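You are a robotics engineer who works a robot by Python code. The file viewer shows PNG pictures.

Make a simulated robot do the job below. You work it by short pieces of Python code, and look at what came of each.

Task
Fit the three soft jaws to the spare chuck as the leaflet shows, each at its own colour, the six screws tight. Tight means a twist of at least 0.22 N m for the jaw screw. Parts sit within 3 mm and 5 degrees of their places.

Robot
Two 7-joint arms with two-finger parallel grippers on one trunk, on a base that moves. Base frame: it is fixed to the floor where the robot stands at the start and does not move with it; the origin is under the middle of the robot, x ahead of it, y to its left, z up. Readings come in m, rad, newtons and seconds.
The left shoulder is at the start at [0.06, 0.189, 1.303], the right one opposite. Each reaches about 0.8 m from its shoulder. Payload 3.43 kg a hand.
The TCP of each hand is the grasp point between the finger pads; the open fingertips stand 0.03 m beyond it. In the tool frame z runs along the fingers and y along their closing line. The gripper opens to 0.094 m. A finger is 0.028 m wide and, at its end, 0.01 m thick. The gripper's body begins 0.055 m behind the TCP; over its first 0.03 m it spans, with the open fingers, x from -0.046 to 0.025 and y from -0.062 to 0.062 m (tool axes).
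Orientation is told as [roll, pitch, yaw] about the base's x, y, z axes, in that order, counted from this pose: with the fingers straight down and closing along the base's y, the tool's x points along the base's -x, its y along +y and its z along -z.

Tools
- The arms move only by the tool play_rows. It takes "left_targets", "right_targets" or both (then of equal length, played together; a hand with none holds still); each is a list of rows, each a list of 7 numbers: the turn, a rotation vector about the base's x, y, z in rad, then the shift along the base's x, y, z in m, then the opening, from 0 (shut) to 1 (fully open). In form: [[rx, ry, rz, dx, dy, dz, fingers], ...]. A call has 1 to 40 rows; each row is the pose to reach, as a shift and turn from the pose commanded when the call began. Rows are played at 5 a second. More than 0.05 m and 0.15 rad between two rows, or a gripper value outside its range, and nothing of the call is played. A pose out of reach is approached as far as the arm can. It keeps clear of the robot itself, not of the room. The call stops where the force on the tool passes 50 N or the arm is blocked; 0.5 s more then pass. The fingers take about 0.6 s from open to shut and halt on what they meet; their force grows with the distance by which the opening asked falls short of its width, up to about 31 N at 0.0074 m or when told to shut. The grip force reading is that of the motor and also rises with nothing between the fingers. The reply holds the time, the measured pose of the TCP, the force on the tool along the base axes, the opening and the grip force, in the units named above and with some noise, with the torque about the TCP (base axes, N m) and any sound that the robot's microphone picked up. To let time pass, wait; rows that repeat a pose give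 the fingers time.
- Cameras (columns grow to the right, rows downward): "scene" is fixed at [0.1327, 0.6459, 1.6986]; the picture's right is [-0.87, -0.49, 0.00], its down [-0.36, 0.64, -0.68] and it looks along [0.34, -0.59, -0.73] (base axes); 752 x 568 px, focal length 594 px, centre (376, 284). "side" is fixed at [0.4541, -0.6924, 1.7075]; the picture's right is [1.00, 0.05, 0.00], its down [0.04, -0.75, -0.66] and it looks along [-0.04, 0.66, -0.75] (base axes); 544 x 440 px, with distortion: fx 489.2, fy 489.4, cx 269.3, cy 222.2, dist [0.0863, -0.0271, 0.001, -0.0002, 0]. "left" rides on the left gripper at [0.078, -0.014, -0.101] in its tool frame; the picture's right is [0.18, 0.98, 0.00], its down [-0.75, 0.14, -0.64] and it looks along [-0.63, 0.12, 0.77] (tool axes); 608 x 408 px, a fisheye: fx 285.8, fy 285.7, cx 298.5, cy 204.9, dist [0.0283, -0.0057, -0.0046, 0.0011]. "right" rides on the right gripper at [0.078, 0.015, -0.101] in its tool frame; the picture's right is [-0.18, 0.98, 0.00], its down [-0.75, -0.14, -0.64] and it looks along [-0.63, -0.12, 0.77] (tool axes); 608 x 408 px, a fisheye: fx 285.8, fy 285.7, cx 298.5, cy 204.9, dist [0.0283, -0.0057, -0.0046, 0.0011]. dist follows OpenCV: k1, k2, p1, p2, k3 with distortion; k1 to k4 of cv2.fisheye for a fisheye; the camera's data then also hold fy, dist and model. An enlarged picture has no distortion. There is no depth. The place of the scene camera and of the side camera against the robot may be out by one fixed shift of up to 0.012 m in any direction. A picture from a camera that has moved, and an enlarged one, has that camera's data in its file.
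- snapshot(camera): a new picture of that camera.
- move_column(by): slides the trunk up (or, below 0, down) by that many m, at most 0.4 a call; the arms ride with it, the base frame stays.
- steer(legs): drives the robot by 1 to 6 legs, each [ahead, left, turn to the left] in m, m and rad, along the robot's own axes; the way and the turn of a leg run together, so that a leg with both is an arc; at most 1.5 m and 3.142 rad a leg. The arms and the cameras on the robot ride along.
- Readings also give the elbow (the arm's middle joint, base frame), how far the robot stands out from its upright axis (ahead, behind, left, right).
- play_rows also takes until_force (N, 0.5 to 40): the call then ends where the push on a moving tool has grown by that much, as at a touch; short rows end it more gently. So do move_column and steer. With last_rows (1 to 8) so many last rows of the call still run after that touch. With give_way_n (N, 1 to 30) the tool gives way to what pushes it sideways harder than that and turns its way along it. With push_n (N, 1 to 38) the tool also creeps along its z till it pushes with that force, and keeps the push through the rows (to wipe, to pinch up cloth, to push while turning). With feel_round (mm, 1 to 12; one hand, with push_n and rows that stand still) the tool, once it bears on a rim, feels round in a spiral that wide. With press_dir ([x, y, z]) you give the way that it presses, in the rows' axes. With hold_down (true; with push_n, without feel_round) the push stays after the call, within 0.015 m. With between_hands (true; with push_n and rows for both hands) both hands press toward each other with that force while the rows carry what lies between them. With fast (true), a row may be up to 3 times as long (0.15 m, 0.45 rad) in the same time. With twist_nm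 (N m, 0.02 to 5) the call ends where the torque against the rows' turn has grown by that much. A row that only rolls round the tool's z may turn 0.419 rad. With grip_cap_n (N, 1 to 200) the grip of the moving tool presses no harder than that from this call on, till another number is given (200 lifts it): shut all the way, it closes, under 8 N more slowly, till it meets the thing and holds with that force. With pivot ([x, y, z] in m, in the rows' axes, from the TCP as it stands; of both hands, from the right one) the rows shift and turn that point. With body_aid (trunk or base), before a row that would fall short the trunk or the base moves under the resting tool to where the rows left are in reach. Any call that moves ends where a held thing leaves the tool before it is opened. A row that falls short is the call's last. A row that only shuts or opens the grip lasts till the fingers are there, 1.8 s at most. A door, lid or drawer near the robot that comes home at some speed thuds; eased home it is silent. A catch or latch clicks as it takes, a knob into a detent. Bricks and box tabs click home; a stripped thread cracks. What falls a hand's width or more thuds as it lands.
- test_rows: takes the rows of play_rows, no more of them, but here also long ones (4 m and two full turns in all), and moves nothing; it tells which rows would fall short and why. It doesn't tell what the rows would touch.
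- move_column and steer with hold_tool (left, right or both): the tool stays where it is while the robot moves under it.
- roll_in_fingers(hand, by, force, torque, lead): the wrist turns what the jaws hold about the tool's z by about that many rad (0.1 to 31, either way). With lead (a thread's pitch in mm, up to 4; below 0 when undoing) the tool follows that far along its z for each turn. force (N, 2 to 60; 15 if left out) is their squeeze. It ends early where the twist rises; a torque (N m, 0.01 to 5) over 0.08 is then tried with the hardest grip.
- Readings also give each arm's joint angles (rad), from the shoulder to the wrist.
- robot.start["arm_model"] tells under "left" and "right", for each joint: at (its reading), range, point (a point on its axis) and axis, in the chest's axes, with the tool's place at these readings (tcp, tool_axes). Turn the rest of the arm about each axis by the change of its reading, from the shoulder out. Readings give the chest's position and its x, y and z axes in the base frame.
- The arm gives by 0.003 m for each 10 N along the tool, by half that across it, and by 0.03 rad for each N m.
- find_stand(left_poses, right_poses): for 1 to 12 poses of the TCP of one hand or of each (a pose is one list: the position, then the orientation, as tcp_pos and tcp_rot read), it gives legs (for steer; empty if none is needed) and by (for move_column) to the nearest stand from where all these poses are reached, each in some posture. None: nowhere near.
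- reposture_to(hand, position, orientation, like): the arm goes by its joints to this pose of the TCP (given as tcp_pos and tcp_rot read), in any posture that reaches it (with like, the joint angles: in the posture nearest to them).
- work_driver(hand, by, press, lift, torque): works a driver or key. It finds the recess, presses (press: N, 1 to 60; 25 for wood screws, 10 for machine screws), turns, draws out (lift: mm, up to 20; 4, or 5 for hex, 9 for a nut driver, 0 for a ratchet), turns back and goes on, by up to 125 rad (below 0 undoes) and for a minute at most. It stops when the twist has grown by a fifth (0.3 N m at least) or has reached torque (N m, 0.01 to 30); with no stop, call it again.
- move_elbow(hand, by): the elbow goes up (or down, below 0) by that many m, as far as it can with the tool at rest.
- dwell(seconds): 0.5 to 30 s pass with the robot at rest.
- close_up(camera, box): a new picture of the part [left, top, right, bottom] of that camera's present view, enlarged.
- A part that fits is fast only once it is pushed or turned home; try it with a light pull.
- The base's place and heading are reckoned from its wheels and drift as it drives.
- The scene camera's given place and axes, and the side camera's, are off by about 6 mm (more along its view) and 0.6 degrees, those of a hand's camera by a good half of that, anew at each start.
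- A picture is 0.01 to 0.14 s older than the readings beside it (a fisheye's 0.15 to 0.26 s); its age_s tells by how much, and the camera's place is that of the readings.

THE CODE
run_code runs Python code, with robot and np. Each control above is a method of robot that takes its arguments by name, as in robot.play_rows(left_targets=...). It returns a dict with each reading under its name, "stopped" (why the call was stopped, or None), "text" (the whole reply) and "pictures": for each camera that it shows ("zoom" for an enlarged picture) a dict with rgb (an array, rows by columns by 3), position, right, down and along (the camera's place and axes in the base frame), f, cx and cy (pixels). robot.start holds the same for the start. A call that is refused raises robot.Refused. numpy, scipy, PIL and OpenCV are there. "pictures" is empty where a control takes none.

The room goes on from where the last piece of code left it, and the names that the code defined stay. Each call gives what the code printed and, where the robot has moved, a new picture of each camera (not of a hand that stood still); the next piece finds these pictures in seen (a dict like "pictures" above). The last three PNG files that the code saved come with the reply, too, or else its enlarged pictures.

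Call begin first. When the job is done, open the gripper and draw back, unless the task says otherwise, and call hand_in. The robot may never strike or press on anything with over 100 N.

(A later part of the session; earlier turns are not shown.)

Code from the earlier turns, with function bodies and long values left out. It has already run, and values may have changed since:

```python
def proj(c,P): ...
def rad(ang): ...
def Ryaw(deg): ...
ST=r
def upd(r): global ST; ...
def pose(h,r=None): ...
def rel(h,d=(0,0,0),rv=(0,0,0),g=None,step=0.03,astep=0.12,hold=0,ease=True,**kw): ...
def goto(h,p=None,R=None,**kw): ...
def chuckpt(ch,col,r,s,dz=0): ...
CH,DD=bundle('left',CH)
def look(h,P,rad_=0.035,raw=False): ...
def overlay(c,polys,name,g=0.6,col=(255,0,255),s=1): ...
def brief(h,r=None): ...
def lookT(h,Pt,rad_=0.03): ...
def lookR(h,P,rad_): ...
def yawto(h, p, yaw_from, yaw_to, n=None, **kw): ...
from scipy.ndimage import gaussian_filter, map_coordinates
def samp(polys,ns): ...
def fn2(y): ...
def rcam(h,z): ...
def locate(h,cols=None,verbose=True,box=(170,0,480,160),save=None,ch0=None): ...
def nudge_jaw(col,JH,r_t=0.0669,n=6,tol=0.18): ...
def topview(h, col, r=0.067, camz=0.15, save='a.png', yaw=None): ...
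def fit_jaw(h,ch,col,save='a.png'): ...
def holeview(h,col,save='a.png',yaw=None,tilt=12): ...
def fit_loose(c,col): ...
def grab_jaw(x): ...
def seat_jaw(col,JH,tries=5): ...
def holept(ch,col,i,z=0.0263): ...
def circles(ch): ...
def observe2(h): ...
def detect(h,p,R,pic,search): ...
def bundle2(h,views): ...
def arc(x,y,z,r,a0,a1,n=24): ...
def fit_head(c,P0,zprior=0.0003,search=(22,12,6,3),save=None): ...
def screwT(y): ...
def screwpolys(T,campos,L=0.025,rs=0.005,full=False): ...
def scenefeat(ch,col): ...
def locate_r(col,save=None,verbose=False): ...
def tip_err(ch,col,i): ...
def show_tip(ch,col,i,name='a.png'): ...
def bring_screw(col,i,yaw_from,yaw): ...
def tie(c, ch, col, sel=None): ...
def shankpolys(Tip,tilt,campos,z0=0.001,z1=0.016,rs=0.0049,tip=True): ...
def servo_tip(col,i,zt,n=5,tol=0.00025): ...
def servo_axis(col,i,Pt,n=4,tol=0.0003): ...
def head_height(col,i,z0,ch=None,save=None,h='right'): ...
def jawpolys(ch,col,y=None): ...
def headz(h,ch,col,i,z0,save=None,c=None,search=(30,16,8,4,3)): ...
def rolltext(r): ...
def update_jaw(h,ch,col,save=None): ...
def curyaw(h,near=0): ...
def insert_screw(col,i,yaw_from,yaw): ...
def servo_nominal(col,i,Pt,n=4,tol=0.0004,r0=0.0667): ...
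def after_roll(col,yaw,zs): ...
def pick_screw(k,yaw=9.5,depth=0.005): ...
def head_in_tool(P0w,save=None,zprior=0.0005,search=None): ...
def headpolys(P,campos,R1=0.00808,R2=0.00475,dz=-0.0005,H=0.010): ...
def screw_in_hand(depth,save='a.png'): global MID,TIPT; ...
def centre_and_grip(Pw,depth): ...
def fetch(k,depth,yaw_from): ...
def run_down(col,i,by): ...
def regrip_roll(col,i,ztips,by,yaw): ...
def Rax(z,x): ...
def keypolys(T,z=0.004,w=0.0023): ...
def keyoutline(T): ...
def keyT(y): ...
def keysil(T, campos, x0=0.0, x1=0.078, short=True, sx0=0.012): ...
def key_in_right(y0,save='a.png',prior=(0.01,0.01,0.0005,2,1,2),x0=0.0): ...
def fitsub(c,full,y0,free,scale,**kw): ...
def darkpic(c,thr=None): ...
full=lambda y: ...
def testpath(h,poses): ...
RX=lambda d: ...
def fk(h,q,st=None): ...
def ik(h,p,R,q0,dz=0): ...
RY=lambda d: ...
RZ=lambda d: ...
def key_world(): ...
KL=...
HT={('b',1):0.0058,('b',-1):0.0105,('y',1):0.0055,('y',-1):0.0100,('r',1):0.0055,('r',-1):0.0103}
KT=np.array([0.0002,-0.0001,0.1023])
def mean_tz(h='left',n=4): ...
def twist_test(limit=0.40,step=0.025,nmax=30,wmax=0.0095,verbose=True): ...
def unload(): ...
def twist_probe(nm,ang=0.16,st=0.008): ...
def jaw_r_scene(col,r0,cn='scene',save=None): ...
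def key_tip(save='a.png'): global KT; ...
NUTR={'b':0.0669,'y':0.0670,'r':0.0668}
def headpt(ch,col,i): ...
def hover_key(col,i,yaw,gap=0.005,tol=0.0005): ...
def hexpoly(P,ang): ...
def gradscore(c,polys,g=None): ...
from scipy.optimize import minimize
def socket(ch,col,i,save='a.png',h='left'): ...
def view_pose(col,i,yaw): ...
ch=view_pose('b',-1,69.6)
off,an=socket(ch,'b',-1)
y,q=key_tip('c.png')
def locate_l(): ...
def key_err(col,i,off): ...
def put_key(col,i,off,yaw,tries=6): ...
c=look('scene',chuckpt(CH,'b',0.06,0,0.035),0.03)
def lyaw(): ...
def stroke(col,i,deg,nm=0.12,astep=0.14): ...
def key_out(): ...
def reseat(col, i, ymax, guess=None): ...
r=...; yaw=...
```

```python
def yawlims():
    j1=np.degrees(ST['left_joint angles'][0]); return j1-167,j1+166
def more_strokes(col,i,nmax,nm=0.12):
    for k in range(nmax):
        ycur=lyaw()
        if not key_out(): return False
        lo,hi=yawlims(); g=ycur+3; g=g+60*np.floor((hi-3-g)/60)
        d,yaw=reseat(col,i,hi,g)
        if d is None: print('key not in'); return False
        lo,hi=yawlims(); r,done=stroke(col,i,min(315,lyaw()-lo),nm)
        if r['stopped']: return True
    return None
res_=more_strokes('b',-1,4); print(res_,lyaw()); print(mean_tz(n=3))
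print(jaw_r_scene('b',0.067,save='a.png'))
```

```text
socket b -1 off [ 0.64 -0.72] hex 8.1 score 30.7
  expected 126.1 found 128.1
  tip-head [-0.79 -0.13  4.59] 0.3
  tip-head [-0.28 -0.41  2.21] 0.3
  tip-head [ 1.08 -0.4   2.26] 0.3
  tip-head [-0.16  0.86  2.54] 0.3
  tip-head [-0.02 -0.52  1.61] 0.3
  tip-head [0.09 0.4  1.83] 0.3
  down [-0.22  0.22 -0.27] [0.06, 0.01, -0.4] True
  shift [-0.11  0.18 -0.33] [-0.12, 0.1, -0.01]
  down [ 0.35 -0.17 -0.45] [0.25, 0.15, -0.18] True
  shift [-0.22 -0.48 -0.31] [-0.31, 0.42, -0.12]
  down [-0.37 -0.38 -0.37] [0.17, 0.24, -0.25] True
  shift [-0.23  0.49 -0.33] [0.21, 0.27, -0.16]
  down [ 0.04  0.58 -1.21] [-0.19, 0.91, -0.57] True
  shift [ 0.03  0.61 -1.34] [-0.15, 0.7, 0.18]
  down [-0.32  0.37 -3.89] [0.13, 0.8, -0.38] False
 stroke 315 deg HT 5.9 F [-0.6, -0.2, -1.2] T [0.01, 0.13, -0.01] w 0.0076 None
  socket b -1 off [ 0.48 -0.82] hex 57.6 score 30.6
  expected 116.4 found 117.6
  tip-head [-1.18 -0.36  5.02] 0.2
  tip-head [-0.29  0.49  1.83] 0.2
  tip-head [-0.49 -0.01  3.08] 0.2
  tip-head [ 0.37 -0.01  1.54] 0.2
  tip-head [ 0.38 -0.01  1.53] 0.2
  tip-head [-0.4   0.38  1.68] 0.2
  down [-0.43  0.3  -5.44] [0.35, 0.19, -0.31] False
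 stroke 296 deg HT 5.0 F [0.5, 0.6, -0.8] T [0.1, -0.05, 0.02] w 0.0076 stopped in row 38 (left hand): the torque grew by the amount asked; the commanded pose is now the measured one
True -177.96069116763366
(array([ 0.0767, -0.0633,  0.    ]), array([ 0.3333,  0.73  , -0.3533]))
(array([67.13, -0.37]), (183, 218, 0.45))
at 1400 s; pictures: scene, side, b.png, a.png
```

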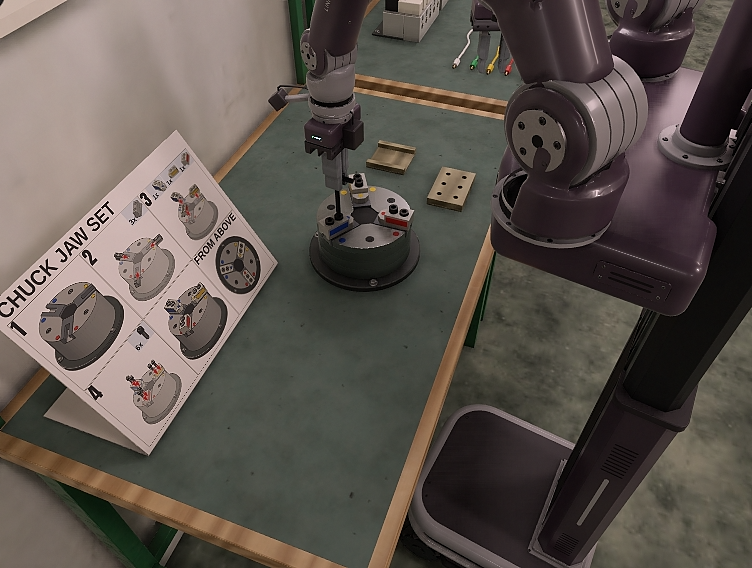

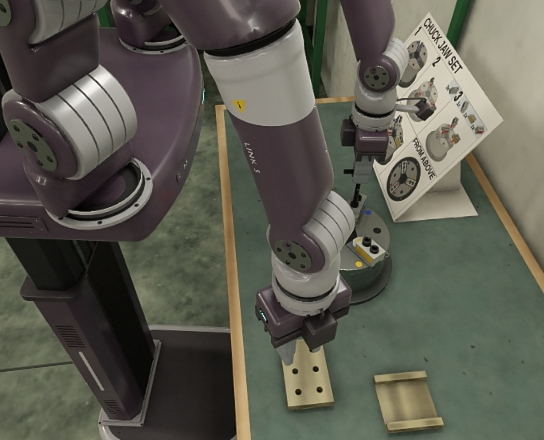

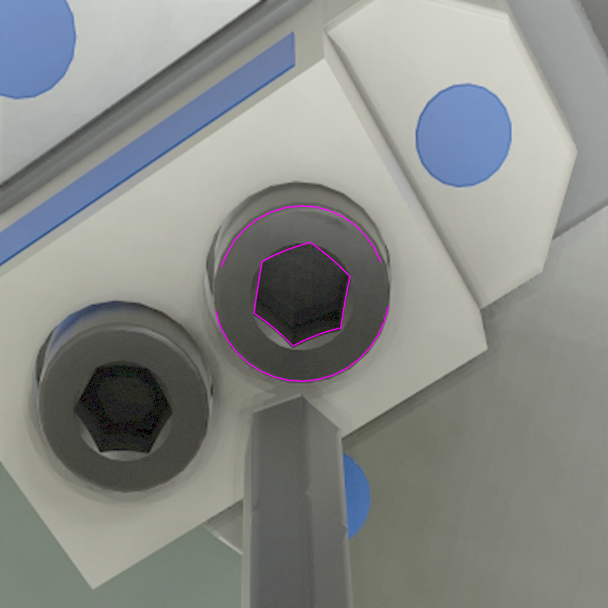

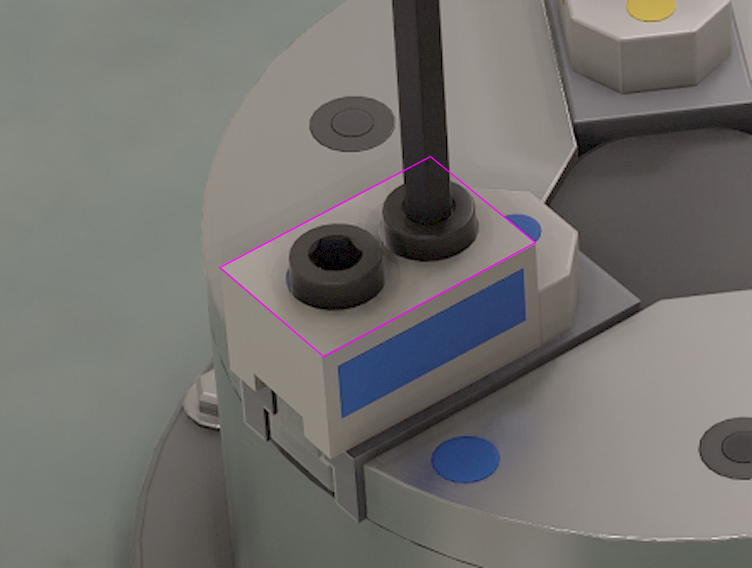

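```python
def reinsert(col,i):
    ycur=lyaw()
    if not key_out(): return None
    lo,hi=yawlims(); g=ycur+3; g=g+60*np.floor((hi-3-g)/60)
    d,yaw=reseat(col,i,hi,g); return d
def slow_turn(ang,nm,astep=0.05):
    p,R=pose('left'); y0=lyaw(); n=int(np.ceil(ang/astep)); assert n<=40
    rows=[[0,0,-ang*k/n,0,0,0,0.0] for k in range(1,n+1)]
    r=upd(robot.play_rows(left_targets=[[float(x) for x in q] for q in rows],pivot=[float(x) for x in R@KT],twist_nm=nm))
    Te=r['left_wrist_torque']; T,F=mean_tz(n=3)
    print('  turn %.0f deg (limit %.2f) Tend %.2f Trest %s F %s w %.4f stop=%s'%(y0-lyaw(),nm,Te[2],np.round(T,2),np.round(F,1),ST['left_gripper_width'],bool(r['stopped'])),[l for l in r['text'].split('\n') if not l.startswith(('time','left','right','trunk travel','robot x','stands out','chest ','stopped in row'))])
    return r,T[2],y0-lyaw()
d=reinsert('b',-1)
if d is not None:
    for k in range(10):
        r,tz,dg=slow_turn(0.3,0.3)
        if r['stopped'] or tz>0.24: break
print(jaw_r_scene('b',0.067,save='a.png'))
```

```text
socket b -1 off [ 0.39 -0.32] hex 5.8 score 29.5
  expected 125.1 found 125.8
  tip-head [-0.75 -0.03  4.25] -0.1
  tip-head [-0.11 -0.04  2.34] -0.1
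  down [-0.65  0.86  0.15] [-0.34, -0.33, -0.36] True
  shift [ 0.13 -0.58  0.  ] [-0.19, -0.25, 1.47]
  down [-0.01 -1.04  0.17] [-0.16, -0.1, -0.56] True
  shift [ 0.38 -0.16  0.19] [0.23, 0.08, -0.66]
  down [0.53 0.02 0.18] [-0.03, 0.13, -0.32] True
  shift [ 0.66 -0.    0.13] [-0.2, -0.25, 0.09]
  down [-0.11  0.69  0.24] [0.02, 0.23, 0.03] True
  shift [-0.02  0.15  0.3 ] [0.06, -0.19, -0.22]
  down [0.1  0.02 0.35] [0.48, 0.06, -0.1] True
  shift [ 0.   -0.56  0.44] [-0.1, -0.21, -0.25]
  down [-0.2  -0.46  0.18] [-0.34, 0.14, -0.5] True
  shift [1.03 0.91 0.18] [0.36, 0.13, -0.27]
(array([67.15, -0.37]), (200, 218, 0.49))
at 1435 s; pictures: scene, left, side, b.png, a.png
```

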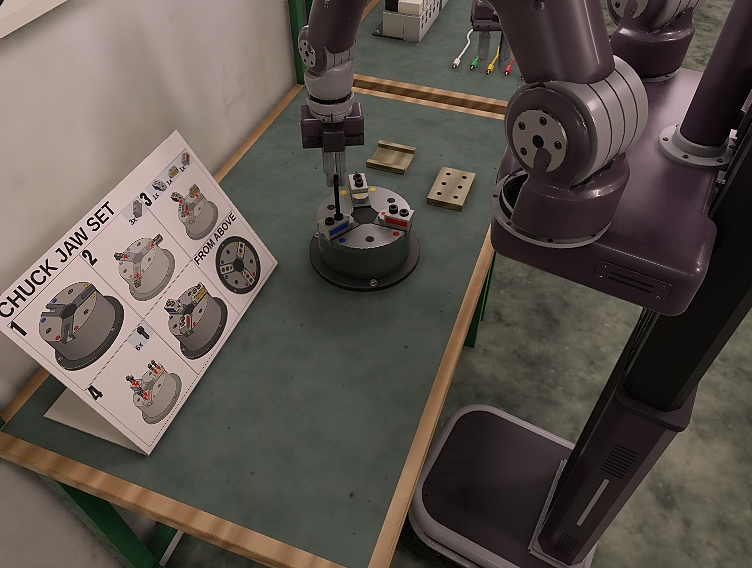

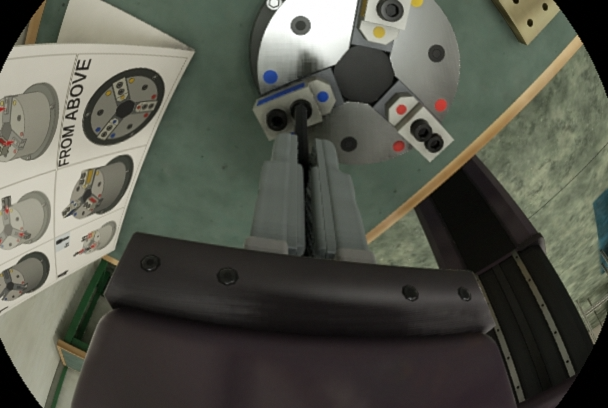

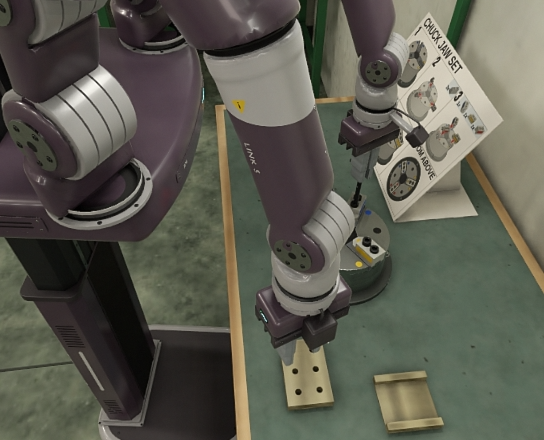

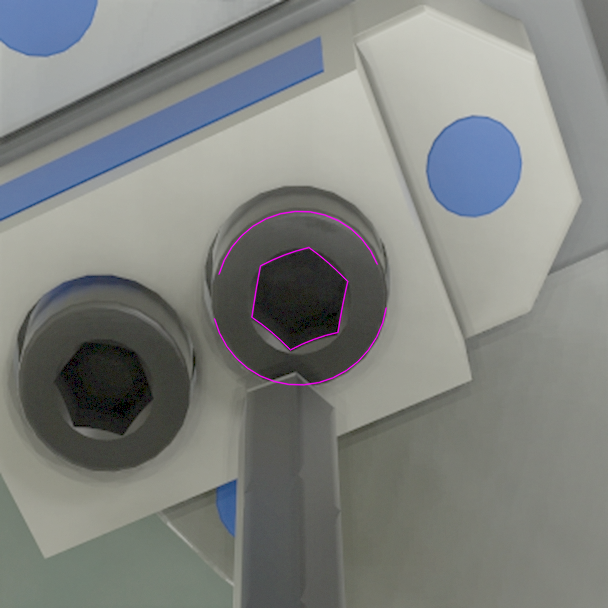

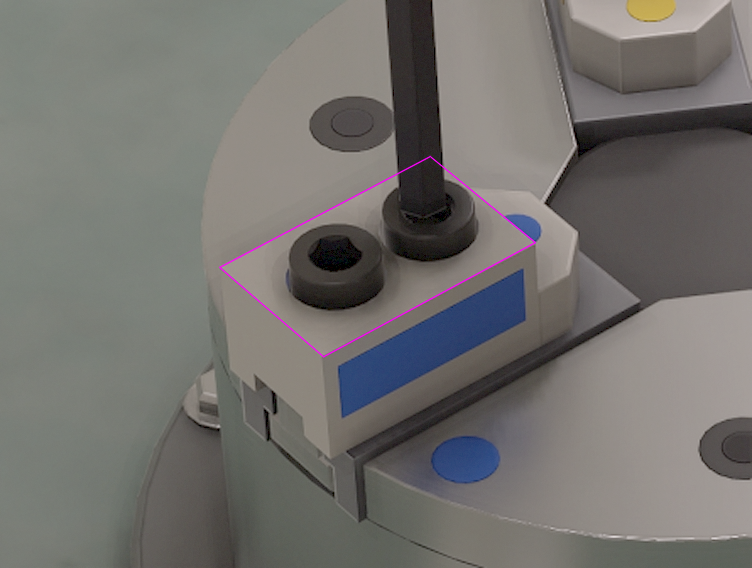

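```python
rel('left',[0,0,0.012],step=0.004)
R=Ryaw(125.8); goto('left',np.r_[(headpt(CH,'b',1)-R@KT-0.012*R[:,0])[:2],1.12],R,hold=2)
ch=locate_l(); socket(ch,'b',1,'a.png'); socket(ch,'b',-1,'b.png')
def key_tip(save='a.png'):
    ct,_=lookT('left',[0,0,0.085],0.02)
    def f(y):
        A=np.array([0,0,0.0123]); B=np.array([y[0],y[1],KT[2]]); H=lambda a:y[3]*np.array([np.cos(np.radians(a+y[2])),np.sin(np.radians(a+y[2])),0])
        M=A+(B-A)*0.65
        return [np.array([B+H(60),B+H(0),B+H(-60)]),np.array([B+H(60),M+H(60)]),np.array([B+H(-120),M+H(-120)])]
    y,q=fitsub(ct,f,[KT[0],KT[1],0,0.00462],[0,1,2],[1e-3,1e-3,1,1e-3],search=(20,12,6,3),minmag=1.0,gamma=0.5)
    print(' key tip',np.round(y[:2]*1000,2),'twist',round(y[2],1),q,'w',ST['left_gripper_width']); overlay(ct,f(y),save,0.5); return y,q
y,q=key_tip('c.png')
```

```text
socket b 1 off [ 0.29 -0.26] hex 36.4 score 31.4
  socket b -1 off [ 0.18 -0.14] hex 5.3 score 38.6
 key tip [0.73 0.59] twist -14.6 (102, 104, 0.27) w 0.0076
at 1438 s; pictures: scene, left, side, a.png, b.png, c.png
```

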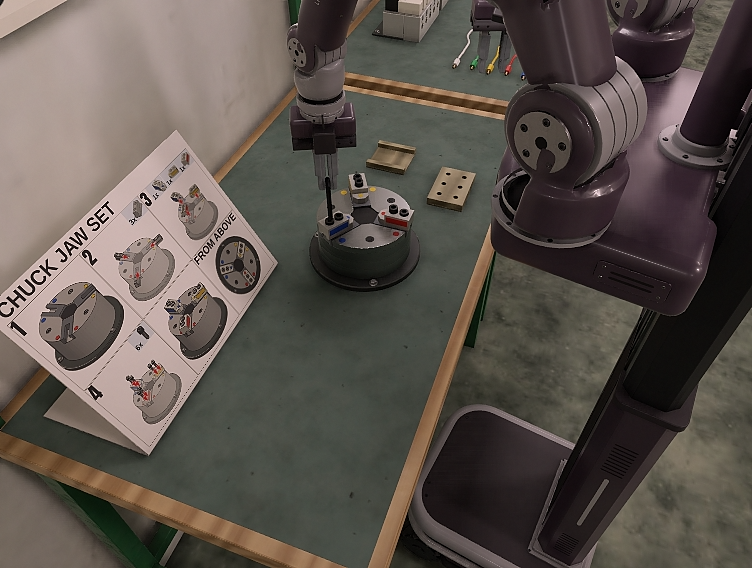

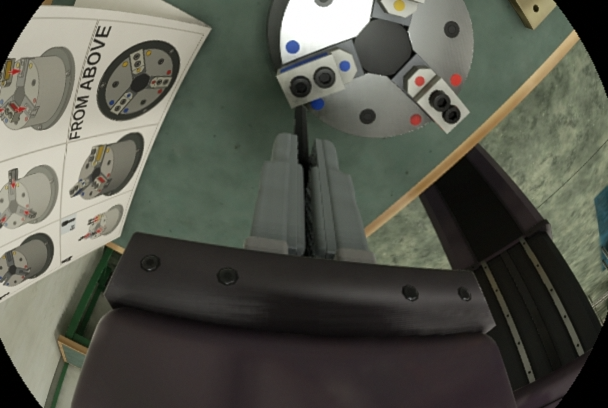

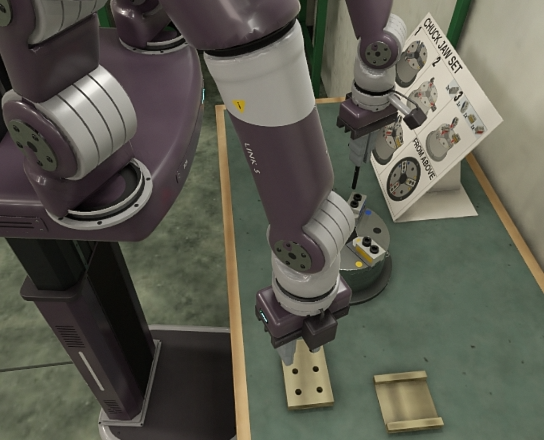

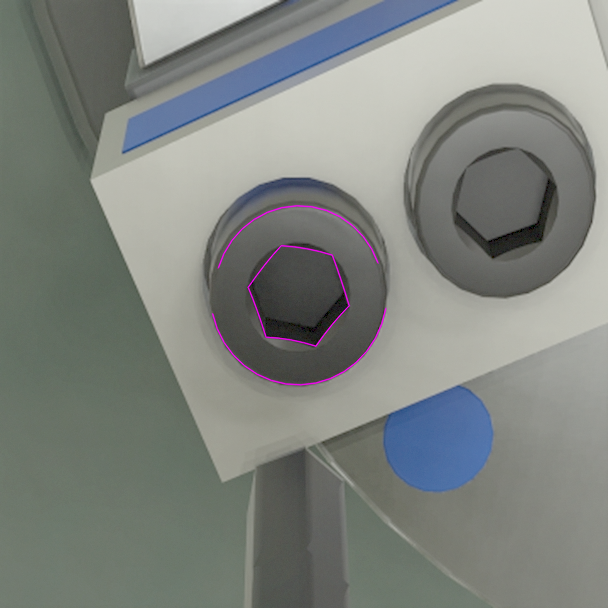

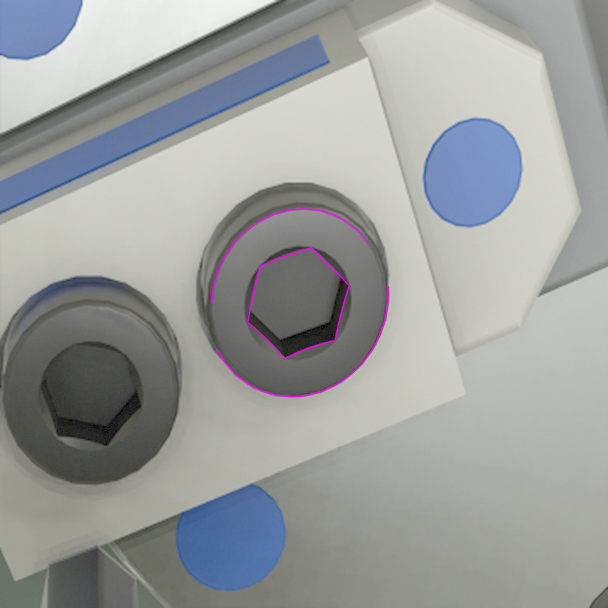

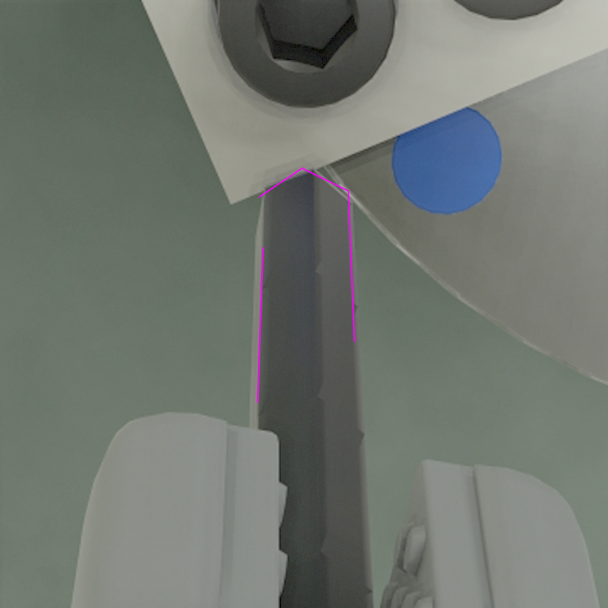

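```python
p,R=pose('left'); rel('left',-0.03*R[:,0],hold=2); y,q=key_tip('c.png')
if abs(y[2])<4 and q[2]<0.5: KT[:2]=y[:2]; KL[:3,3]=KT
def put_key(col,i,off,yaw,tries=3):
    yaw=yaw-0.9; R=Ryaw(yaw); p,_=pose('left')
    P=headpt(CH,col,i)+off-R@KT
    yawto('left',np.r_[P[:2],max(p[2],P[2]+0.007)],lyaw(),yaw,hold=1)
    goto('left',P+[0,0,0.005],R,step=0.006,hold=2)
    for k in range(5):
        d=key_err(col,i,off)
        if k==4 or (np.linalg.norm(d[:2])<0.0004 and d[2]<0.003): break
        e=np.r_[-d[:2],0.0018-d[2]]; rel('left',np.where(np.abs(e)>0.0012,e-np.sign(e)*0.0003,e*0.7),step=0.003,hold=1)
    for t in range(tries):
        r=rel('left',[0,0,-0.0055-d[2]],step=0.0008,ease=False,until_force=3.5)
        d=key_err(col,i,off); print('  down',np.round(d*1000,2),ST['left_mean force'],bool(r['stopped']))
        if d[2]<-0.0035: return d
        if t==0 and np.linalg.norm(d[:2])>0.0005:
            rel('left',np.r_[-d[:2]*0.8,0.0002],step=0.001,hold=1); d=key_err(col,i,off); continue
        r=upd(robot.play_rows(left_targets=[[0,0,0,0,0,0,0.0]]*3,push_n=5,feel_round=2)); rolltext(r)
        d=key_err(col,i,off); print('  felt',np.round(d*1000,2),ST['left_mean force'])
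        if d[2]<-0.0035:
            if ST['left_mean force'][2]>2: rel('left',[0,0,0.0015],step=0.001,hold=1)
            return d
        rel('left',np.r_[-d[:2]*0.8,0.0015],step=0.001,hold=1); d=key_err(col,i,off)
    return None
d,yaw=reseat('b',-1,148,125.5)
if d is not None:
    for k in range(10):
        r,tz,dg=slow_turn(0.3,0.3)
        if r['stopped'] or tz>0.24: break
print(jaw_r_scene('b',0.067,save='a.png'))
```

```text
key tip [0.37 0.67] twist -14.0 (99, 104, 0.25) w 0.0076
  socket b -1 off [ 0.35 -0.34] hex 6.0 score 30.1
  expected 125.5 found 126.0
  down [0.26 0.39 0.14] [-0.06, 0.07, 0.01] True
["left joints allow a turn about the tool's z of: [5.411, -0.349]", 'the left tool went since the first touch: [-0.0006, 0.0015, -0.006]', 'stopped in row 3 (left hand): it sank and bears again, or is held from two sides; the commanded pose is now the measured one']
  felt [-0.61  1.51 -5.99] [-0.11, 0.14, 0.09]
  turn 17 deg (limit 0.30) Tend 0.14 Trest [ 0.02 -0.02  0.12] F [-0.  -0.4 -0.7] w 0.0076 stop=False []
  turn 17 deg (limit 0.30) Tend 0.20 Trest [-0.05 -0.09  0.15] F [-0.  -1.2  2.3] w 0.0076 stop=False []
  turn 17 deg (limit 0.30) Tend 0.21 Trest [-0.02 -0.14  0.2 ] F [ 1.1 -1.1 -0.7] w 0.0076 stop=False []
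  turn 17 deg (limit 0.30) Tend 0.21 Trest [-0.09 -0.18  0.22] F [ 1.5 -0.9 -0.7] w 0.0076 stop=False []
  turn 17 deg (limit 0.30) Tend 0.31 Trest [-0.12 -0.19  0.3 ] F [ 1.4 -1.1 -0.7] w 0.0077 stop=False []
(array([67.32, -0.34]), (199, 218, 0.51))
at 1468 s; pictures: scene, left, side, c.png, b.png, a.png
```

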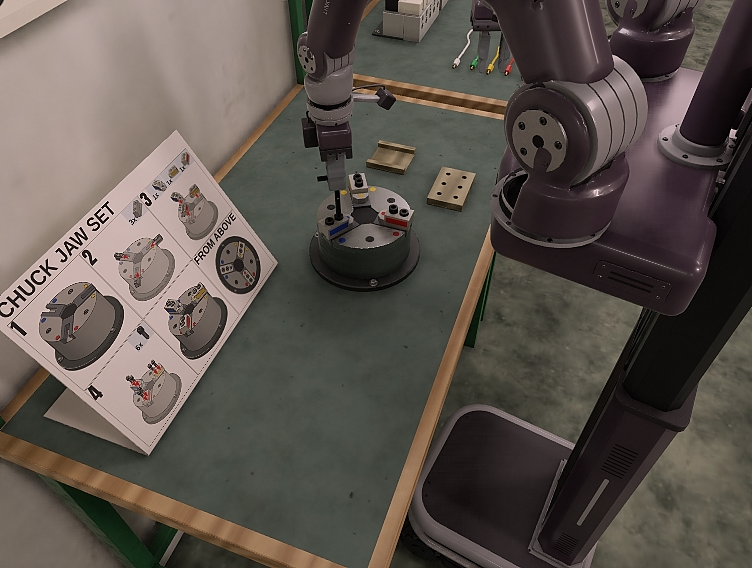

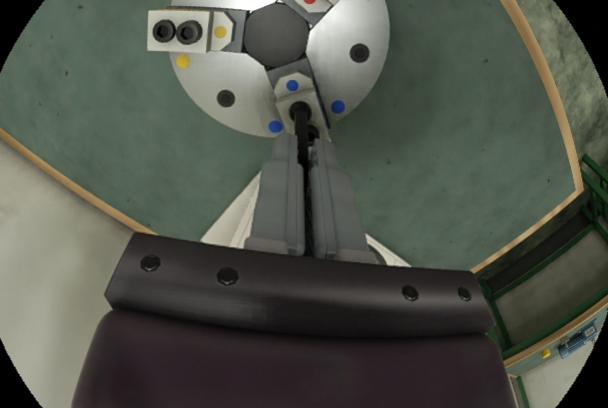

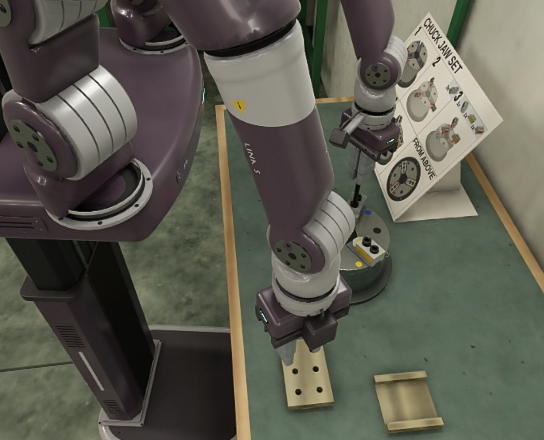

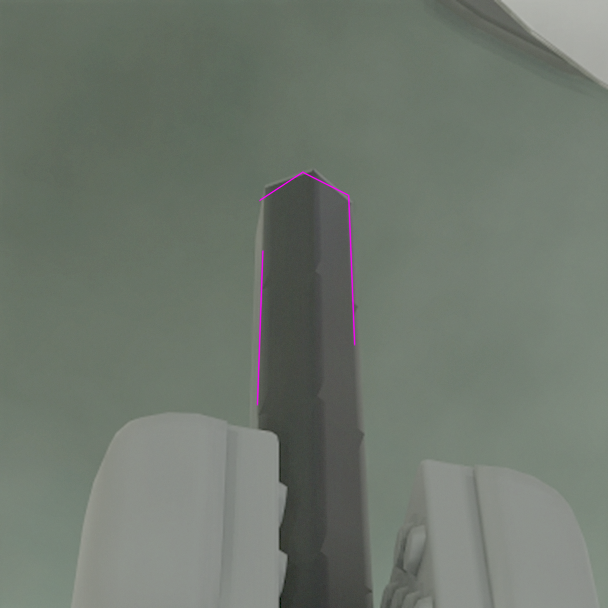

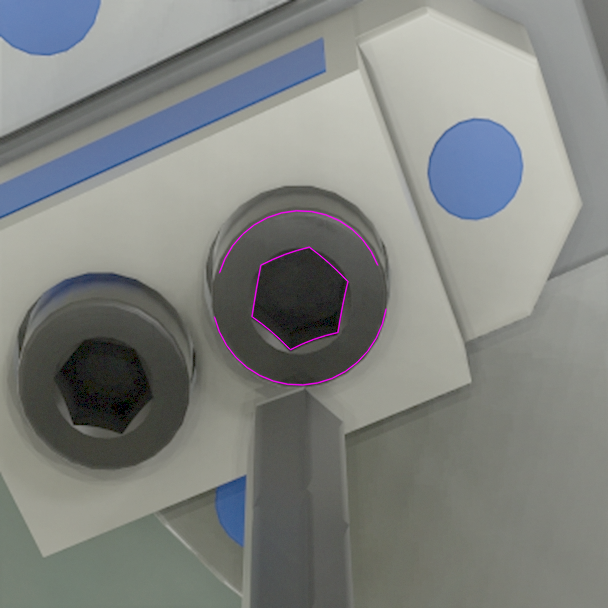

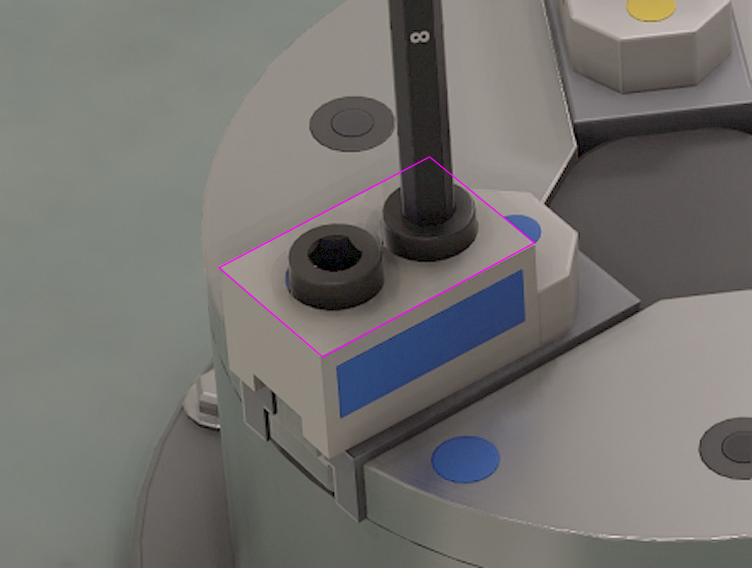

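```python
brief('left')
print(HT, NUTR, KT, CH)
```

```text
left t=1468.1 p=[ 0.5811 -0.0181  1.0988] rpy=[-0.5  0.7 39.5] F=[1.65, -1.02, -0.88] T=[-0.11, -0.22, 0.26] w=0.0077 g=30.7
{('b', 1): 0.0053, ('b', -1): 0.005, ('y', 1): 0.0052, ('y', -1): 0.0095, ('r', 1): 0.0052, ('r', -1): 0.0097} {'b': 0.0669, 'y': 0.067, 'r': 0.0668} [-0.0006  0.0001  0.1023] [ 0.5613 -0.0727  0.9715 69.5747]
at 1468 s; pictures: none, as the robot has not moved
```

```python
ok=key_out(); print(ok); brief('left')
```

```text
True
left t=1471.3 p=[ 0.5813 -0.0164  1.1118] rpy=[ 0.   0.7 42.4] F=[-0.2, -0.4, 0.4] T=[0.0, -0.01, 0.0] w=0.0076 g=31.5
at 1471 s; pictures: scene, left, side
```

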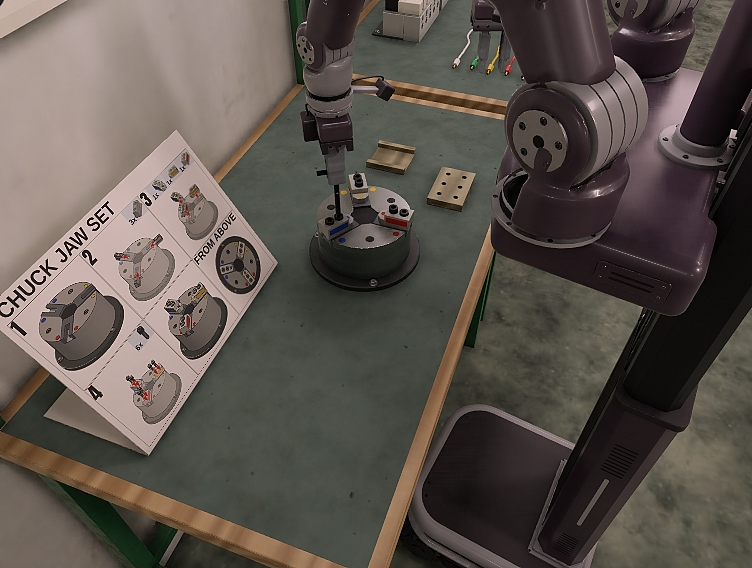

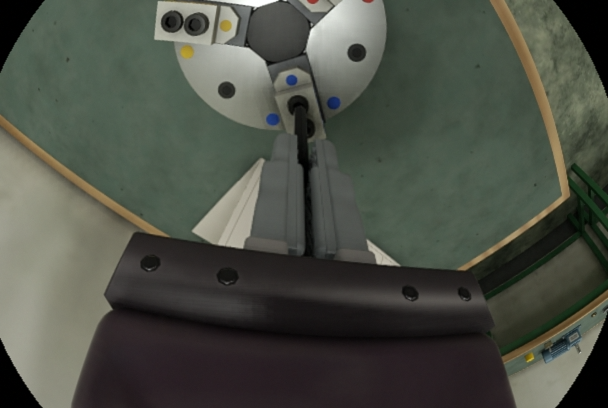

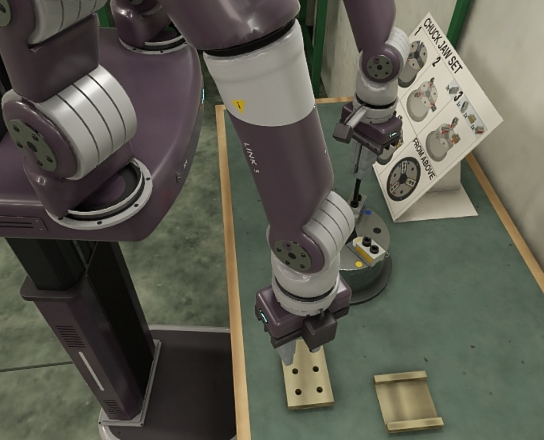

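```python
rel('left',[0,0,0.018],step=0.006)
rel('left',[0.0,0.05,0],step=0.015,hold=2); brief('left')
def key_tip0(save='a.png',tw=0.0):
    ct,_=lookT('left',[0,0,0.085],0.02)
    def f(y):
        A=np.array([0,0,0.0123]); B=np.array([y[0],y[1],KT[2]]); H=lambda a:y[3]*np.array([np.cos(np.radians(a+y[2])),np.sin(np.radians(a+y[2])),0])
        M=A+(B-A)*0.65
        return [np.array([B+H(60),B+H(0),B+H(-60)]),np.array([B+H(60),M+H(60)]),np.array([B+H(-120),M+H(-120)])]
    y,q=fitsub(ct,f,[KT[0],KT[1],tw,0.00462],[0,1],[1e-3,1e-3,1,1e-3],search=(20,12,6,3),minmag=1.0,gamma=0.5)
    print(' key tip',np.round(y[:2]*1000,2),'twist',round(y[2],1),q,'w',ST['left_gripper_width']); overlay(ct,f(y),save,0.5); return y,q
y,q=key_tip0('a.png'); y2,q2=key_tip('b.png')
```

```text
left t=1474.3 p=[0.5818 0.0318 1.1307] rpy=[ 0.1  0.6 42.5] F=[0.01, 0.02, 0.11] T=[0.0, 0.02, -0.03] w=0.0076 g=30.9
 key tip [-0.83 -0.02] twist 0.0 (59, 104, 0.35) w 0.0076
 key tip [-0.8   0.48] twist -14.2 (100, 104, 0.29) w 0.0076
at 1474 s; pictures: scene, left, side, a.png, b.png
```

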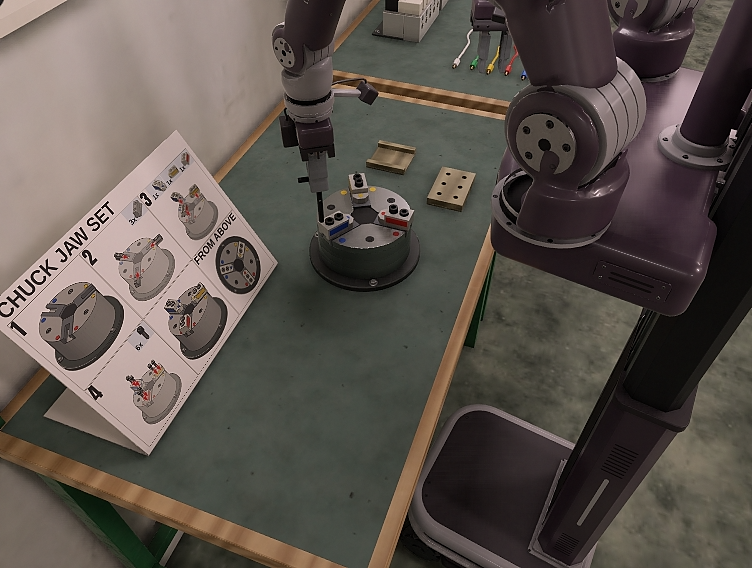

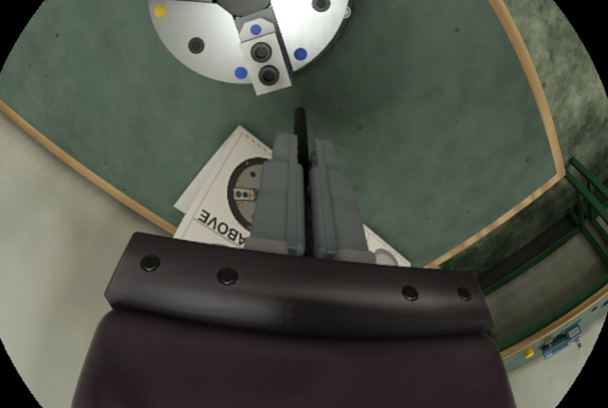

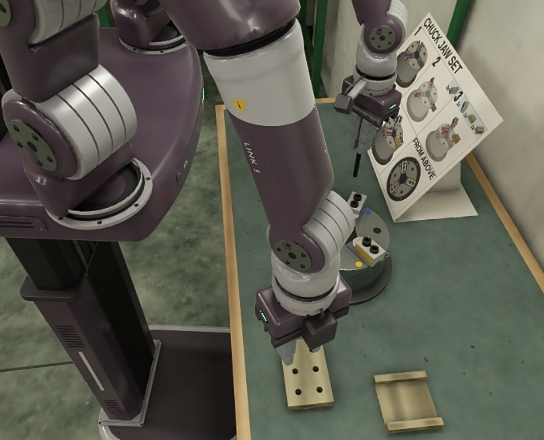

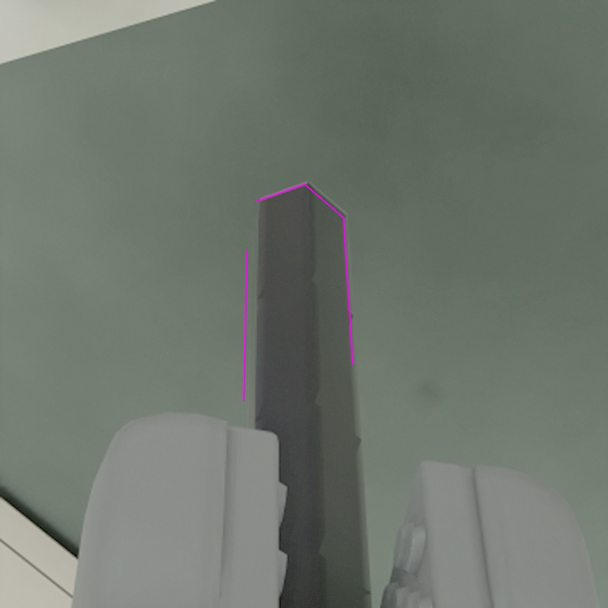

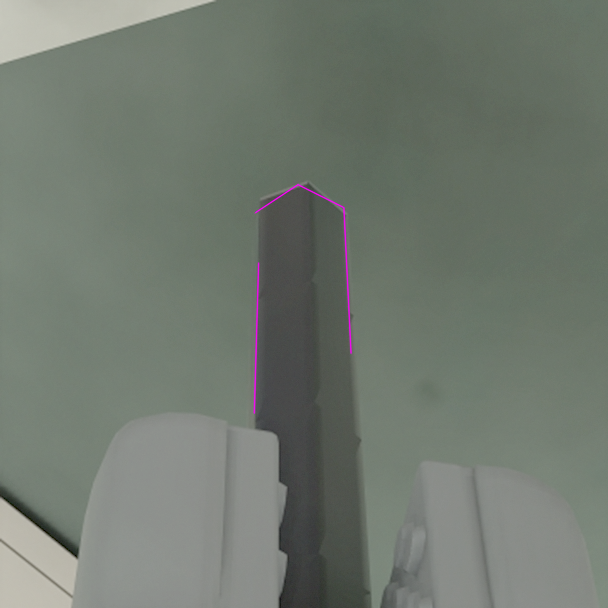

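```python
KT[0]=-0.0006; KT[1]=0.0
print(yawlims())
d,yaw=reseat('b',1,125,96.4); print(d,yaw); brief('left')
```

```text
(np.float64(-178.6883390206688), np.float64(154.3116609793312))
  socket b 1 off [ 0.2  -0.07] hex 35.8 score 32.2
  expected 96.4 found 95.8
  down [-0.51  1.29  0.48] [0.31, 0.06, -0.25] True
  down [-0.17 -0.72  0.51] [-0.14, 0.0, 1.23] True
["left joints allow a turn about the tool's z of: [4.887, -1.047]", 'the left tool went since the first touch: [0.0005, 0.0016, -0.006]', 'stopped in row 3 (left hand): it sank and bears again, or is held from two sides; the commanded pose is now the measured one']
  felt [ 0.74  0.03 -5.39] [0.03, 0.33, -0.17]
[ 0.0007  0.     -0.0054] 95.82537549365595
left t=1490.9 p=[ 0.5905 -0.0014  1.1012] rpy=[-0.2  0.2 95. ] F=[0.03, 0.33, -0.17] T=[0.07, -0.03, -0.03] w=0.0076 g=30.9
at 1491 s; pictures: scene, left, side, b.png
```

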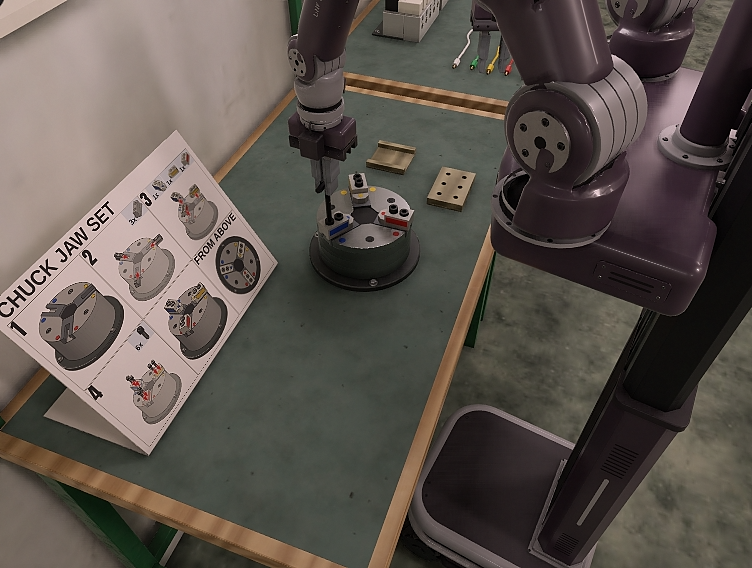

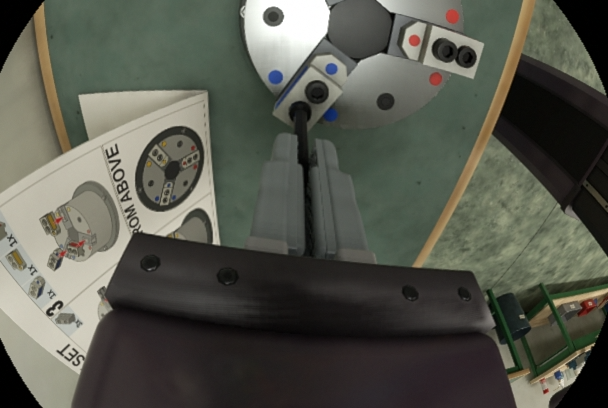

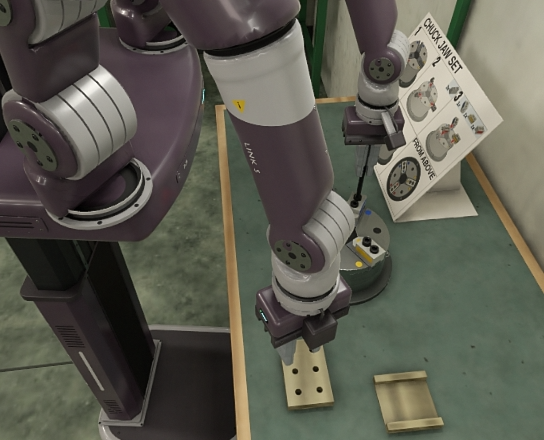

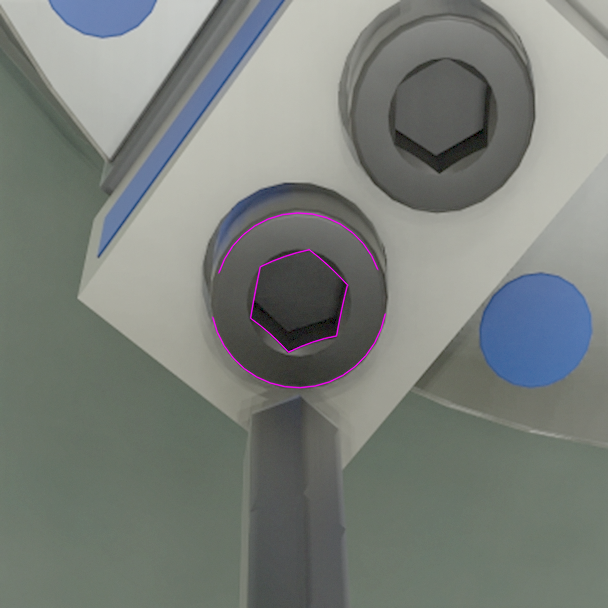

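```python
def finish(col,i,target=0.26,nmax=10):
    for k in range(nmax):
        lo,hi=yawlims()
        if lyaw()-lo<20: print(' out of wrist travel'); return False
        r,tz,deg=slow_turn(0.3,0.3)
        if tz>target: return True
    return False
lo,hi=yawlims(); r,done=stroke('b',1,min(300,lyaw()-lo),0.12)
print(mean_tz(n=3), lyaw())
```

```text
stroke 208 deg HT 5.0 F [0.4, 1.2, -0.7] T [0.08, 0.01, 0.0] w 0.0076 stopped in row 27 (left hand): the torque grew by the amount asked; the commanded pose is now the measured one
(array([ 0.0567, -0.0267, -0.0067]), array([ 0.36  ,  0.5167, -0.21  ])) -112.92998142028526
at 1499 s; pictures: scene, left, side
```

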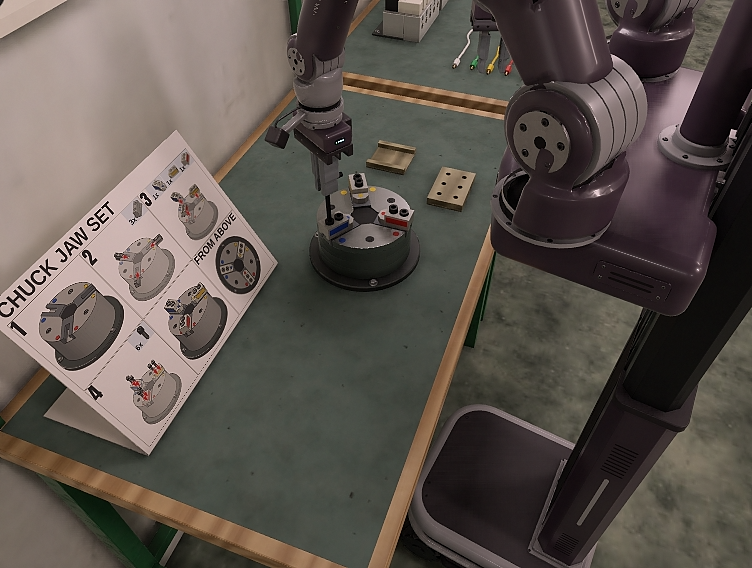

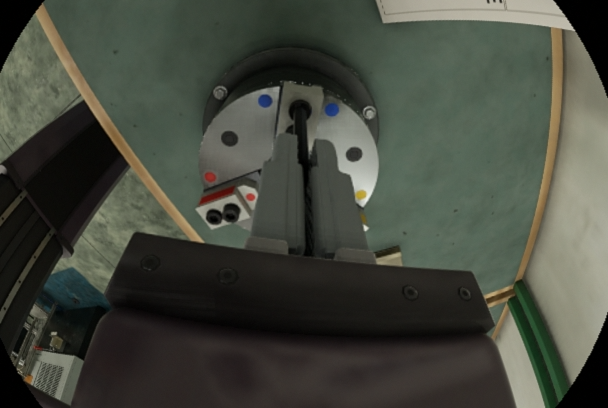

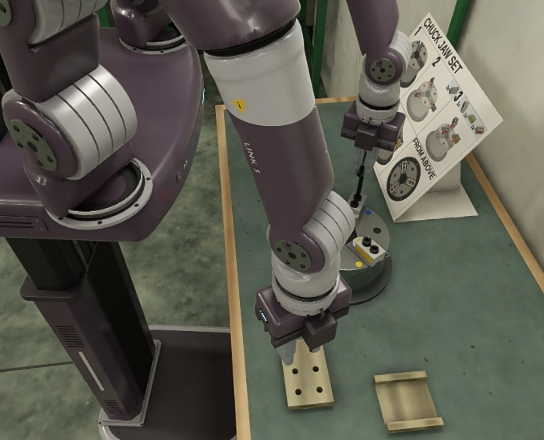

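```python
print(finish('b',1,nmax=3), lyaw(), yawlims())
```

```text
turn 17 deg (limit 0.30) Tend 0.14 Trest [-0.    0.13  0.16] F [-1.8 -0.2 -0.8] w 0.0076 stop=False []
  turn 17 deg (limit 0.30) Tend 0.23 Trest [0.2  0.04 0.2 ] F [ 0.1  2.2 -2.1] w 0.0076 stop=False []
  turn 17 deg (limit 0.30) Tend 0.36 Trest [0.24 0.06 0.3 ] F [-1.5  1.3  0.3] w 0.0078 stop=False []
True -164.32429564352006 (np.float64(-183.61577605879387), np.float64(149.38422394120613))
at 1510 s; pictures: scene, left, side
```

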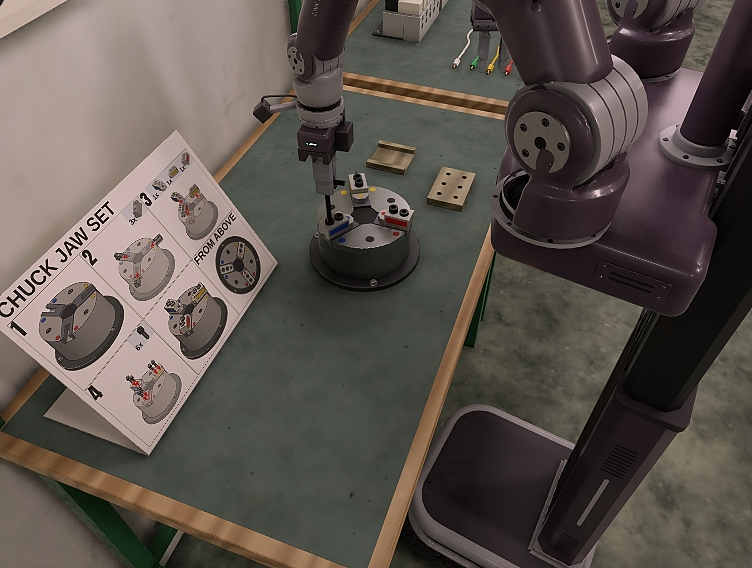

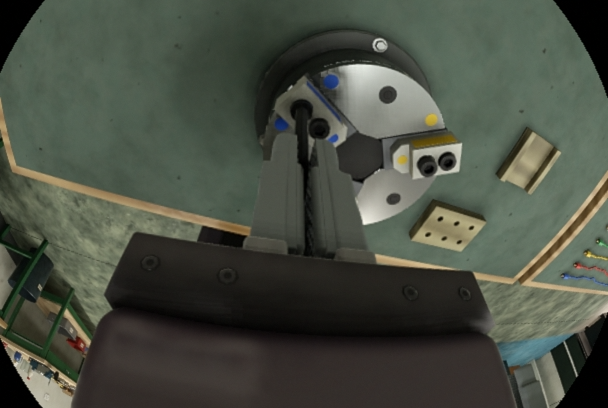

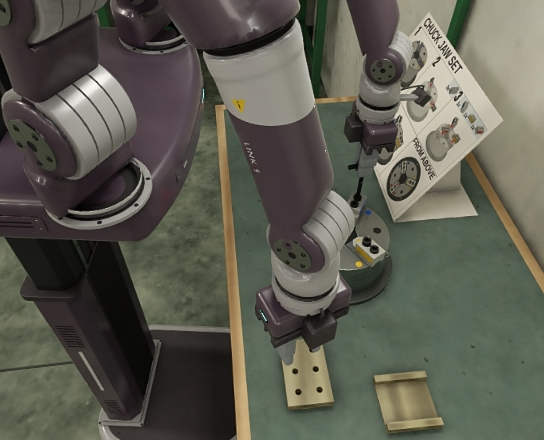

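```python
print(mean_tz(n=6))
TQ={('b',-1):0.30,('b',1):0.30}
print(key_out()); rel('left',[0,0,0.016],step=0.006,hold=1); brief('left')
print(jaw_r_scene('b',0.067,save='a.png'))
robot.dwell(seconds=10)
print(jaw_r_scene('b',0.067), jaw_r_scene('y',0.067), jaw_r_scene('r',0.067))
```

```text
(array([0.18  , 0.0967, 0.25  ]), array([-1.4783,  1.5317,  0.8567]))
True
left t=1521.6 p=[ 0.589  -0.0012  1.1281] rpy=[  -0.3   -0.2 -161.3] F=[-0.9, -0.1, 0.0] T=[0.02, 0.0, 0.02] w=0.0076 g=31.0
(array([67.09, -0.5 ]), (213, 218, 0.74))
(array([67.11, -0.49]), (214, 218, 0.71)) (array([64.42,  1.64]), (218, 218, 0.24)) (array([66.97, -0.61]), (183, 218, 0.24))
at 1533 s; pictures: scene, left, side, a.png
```

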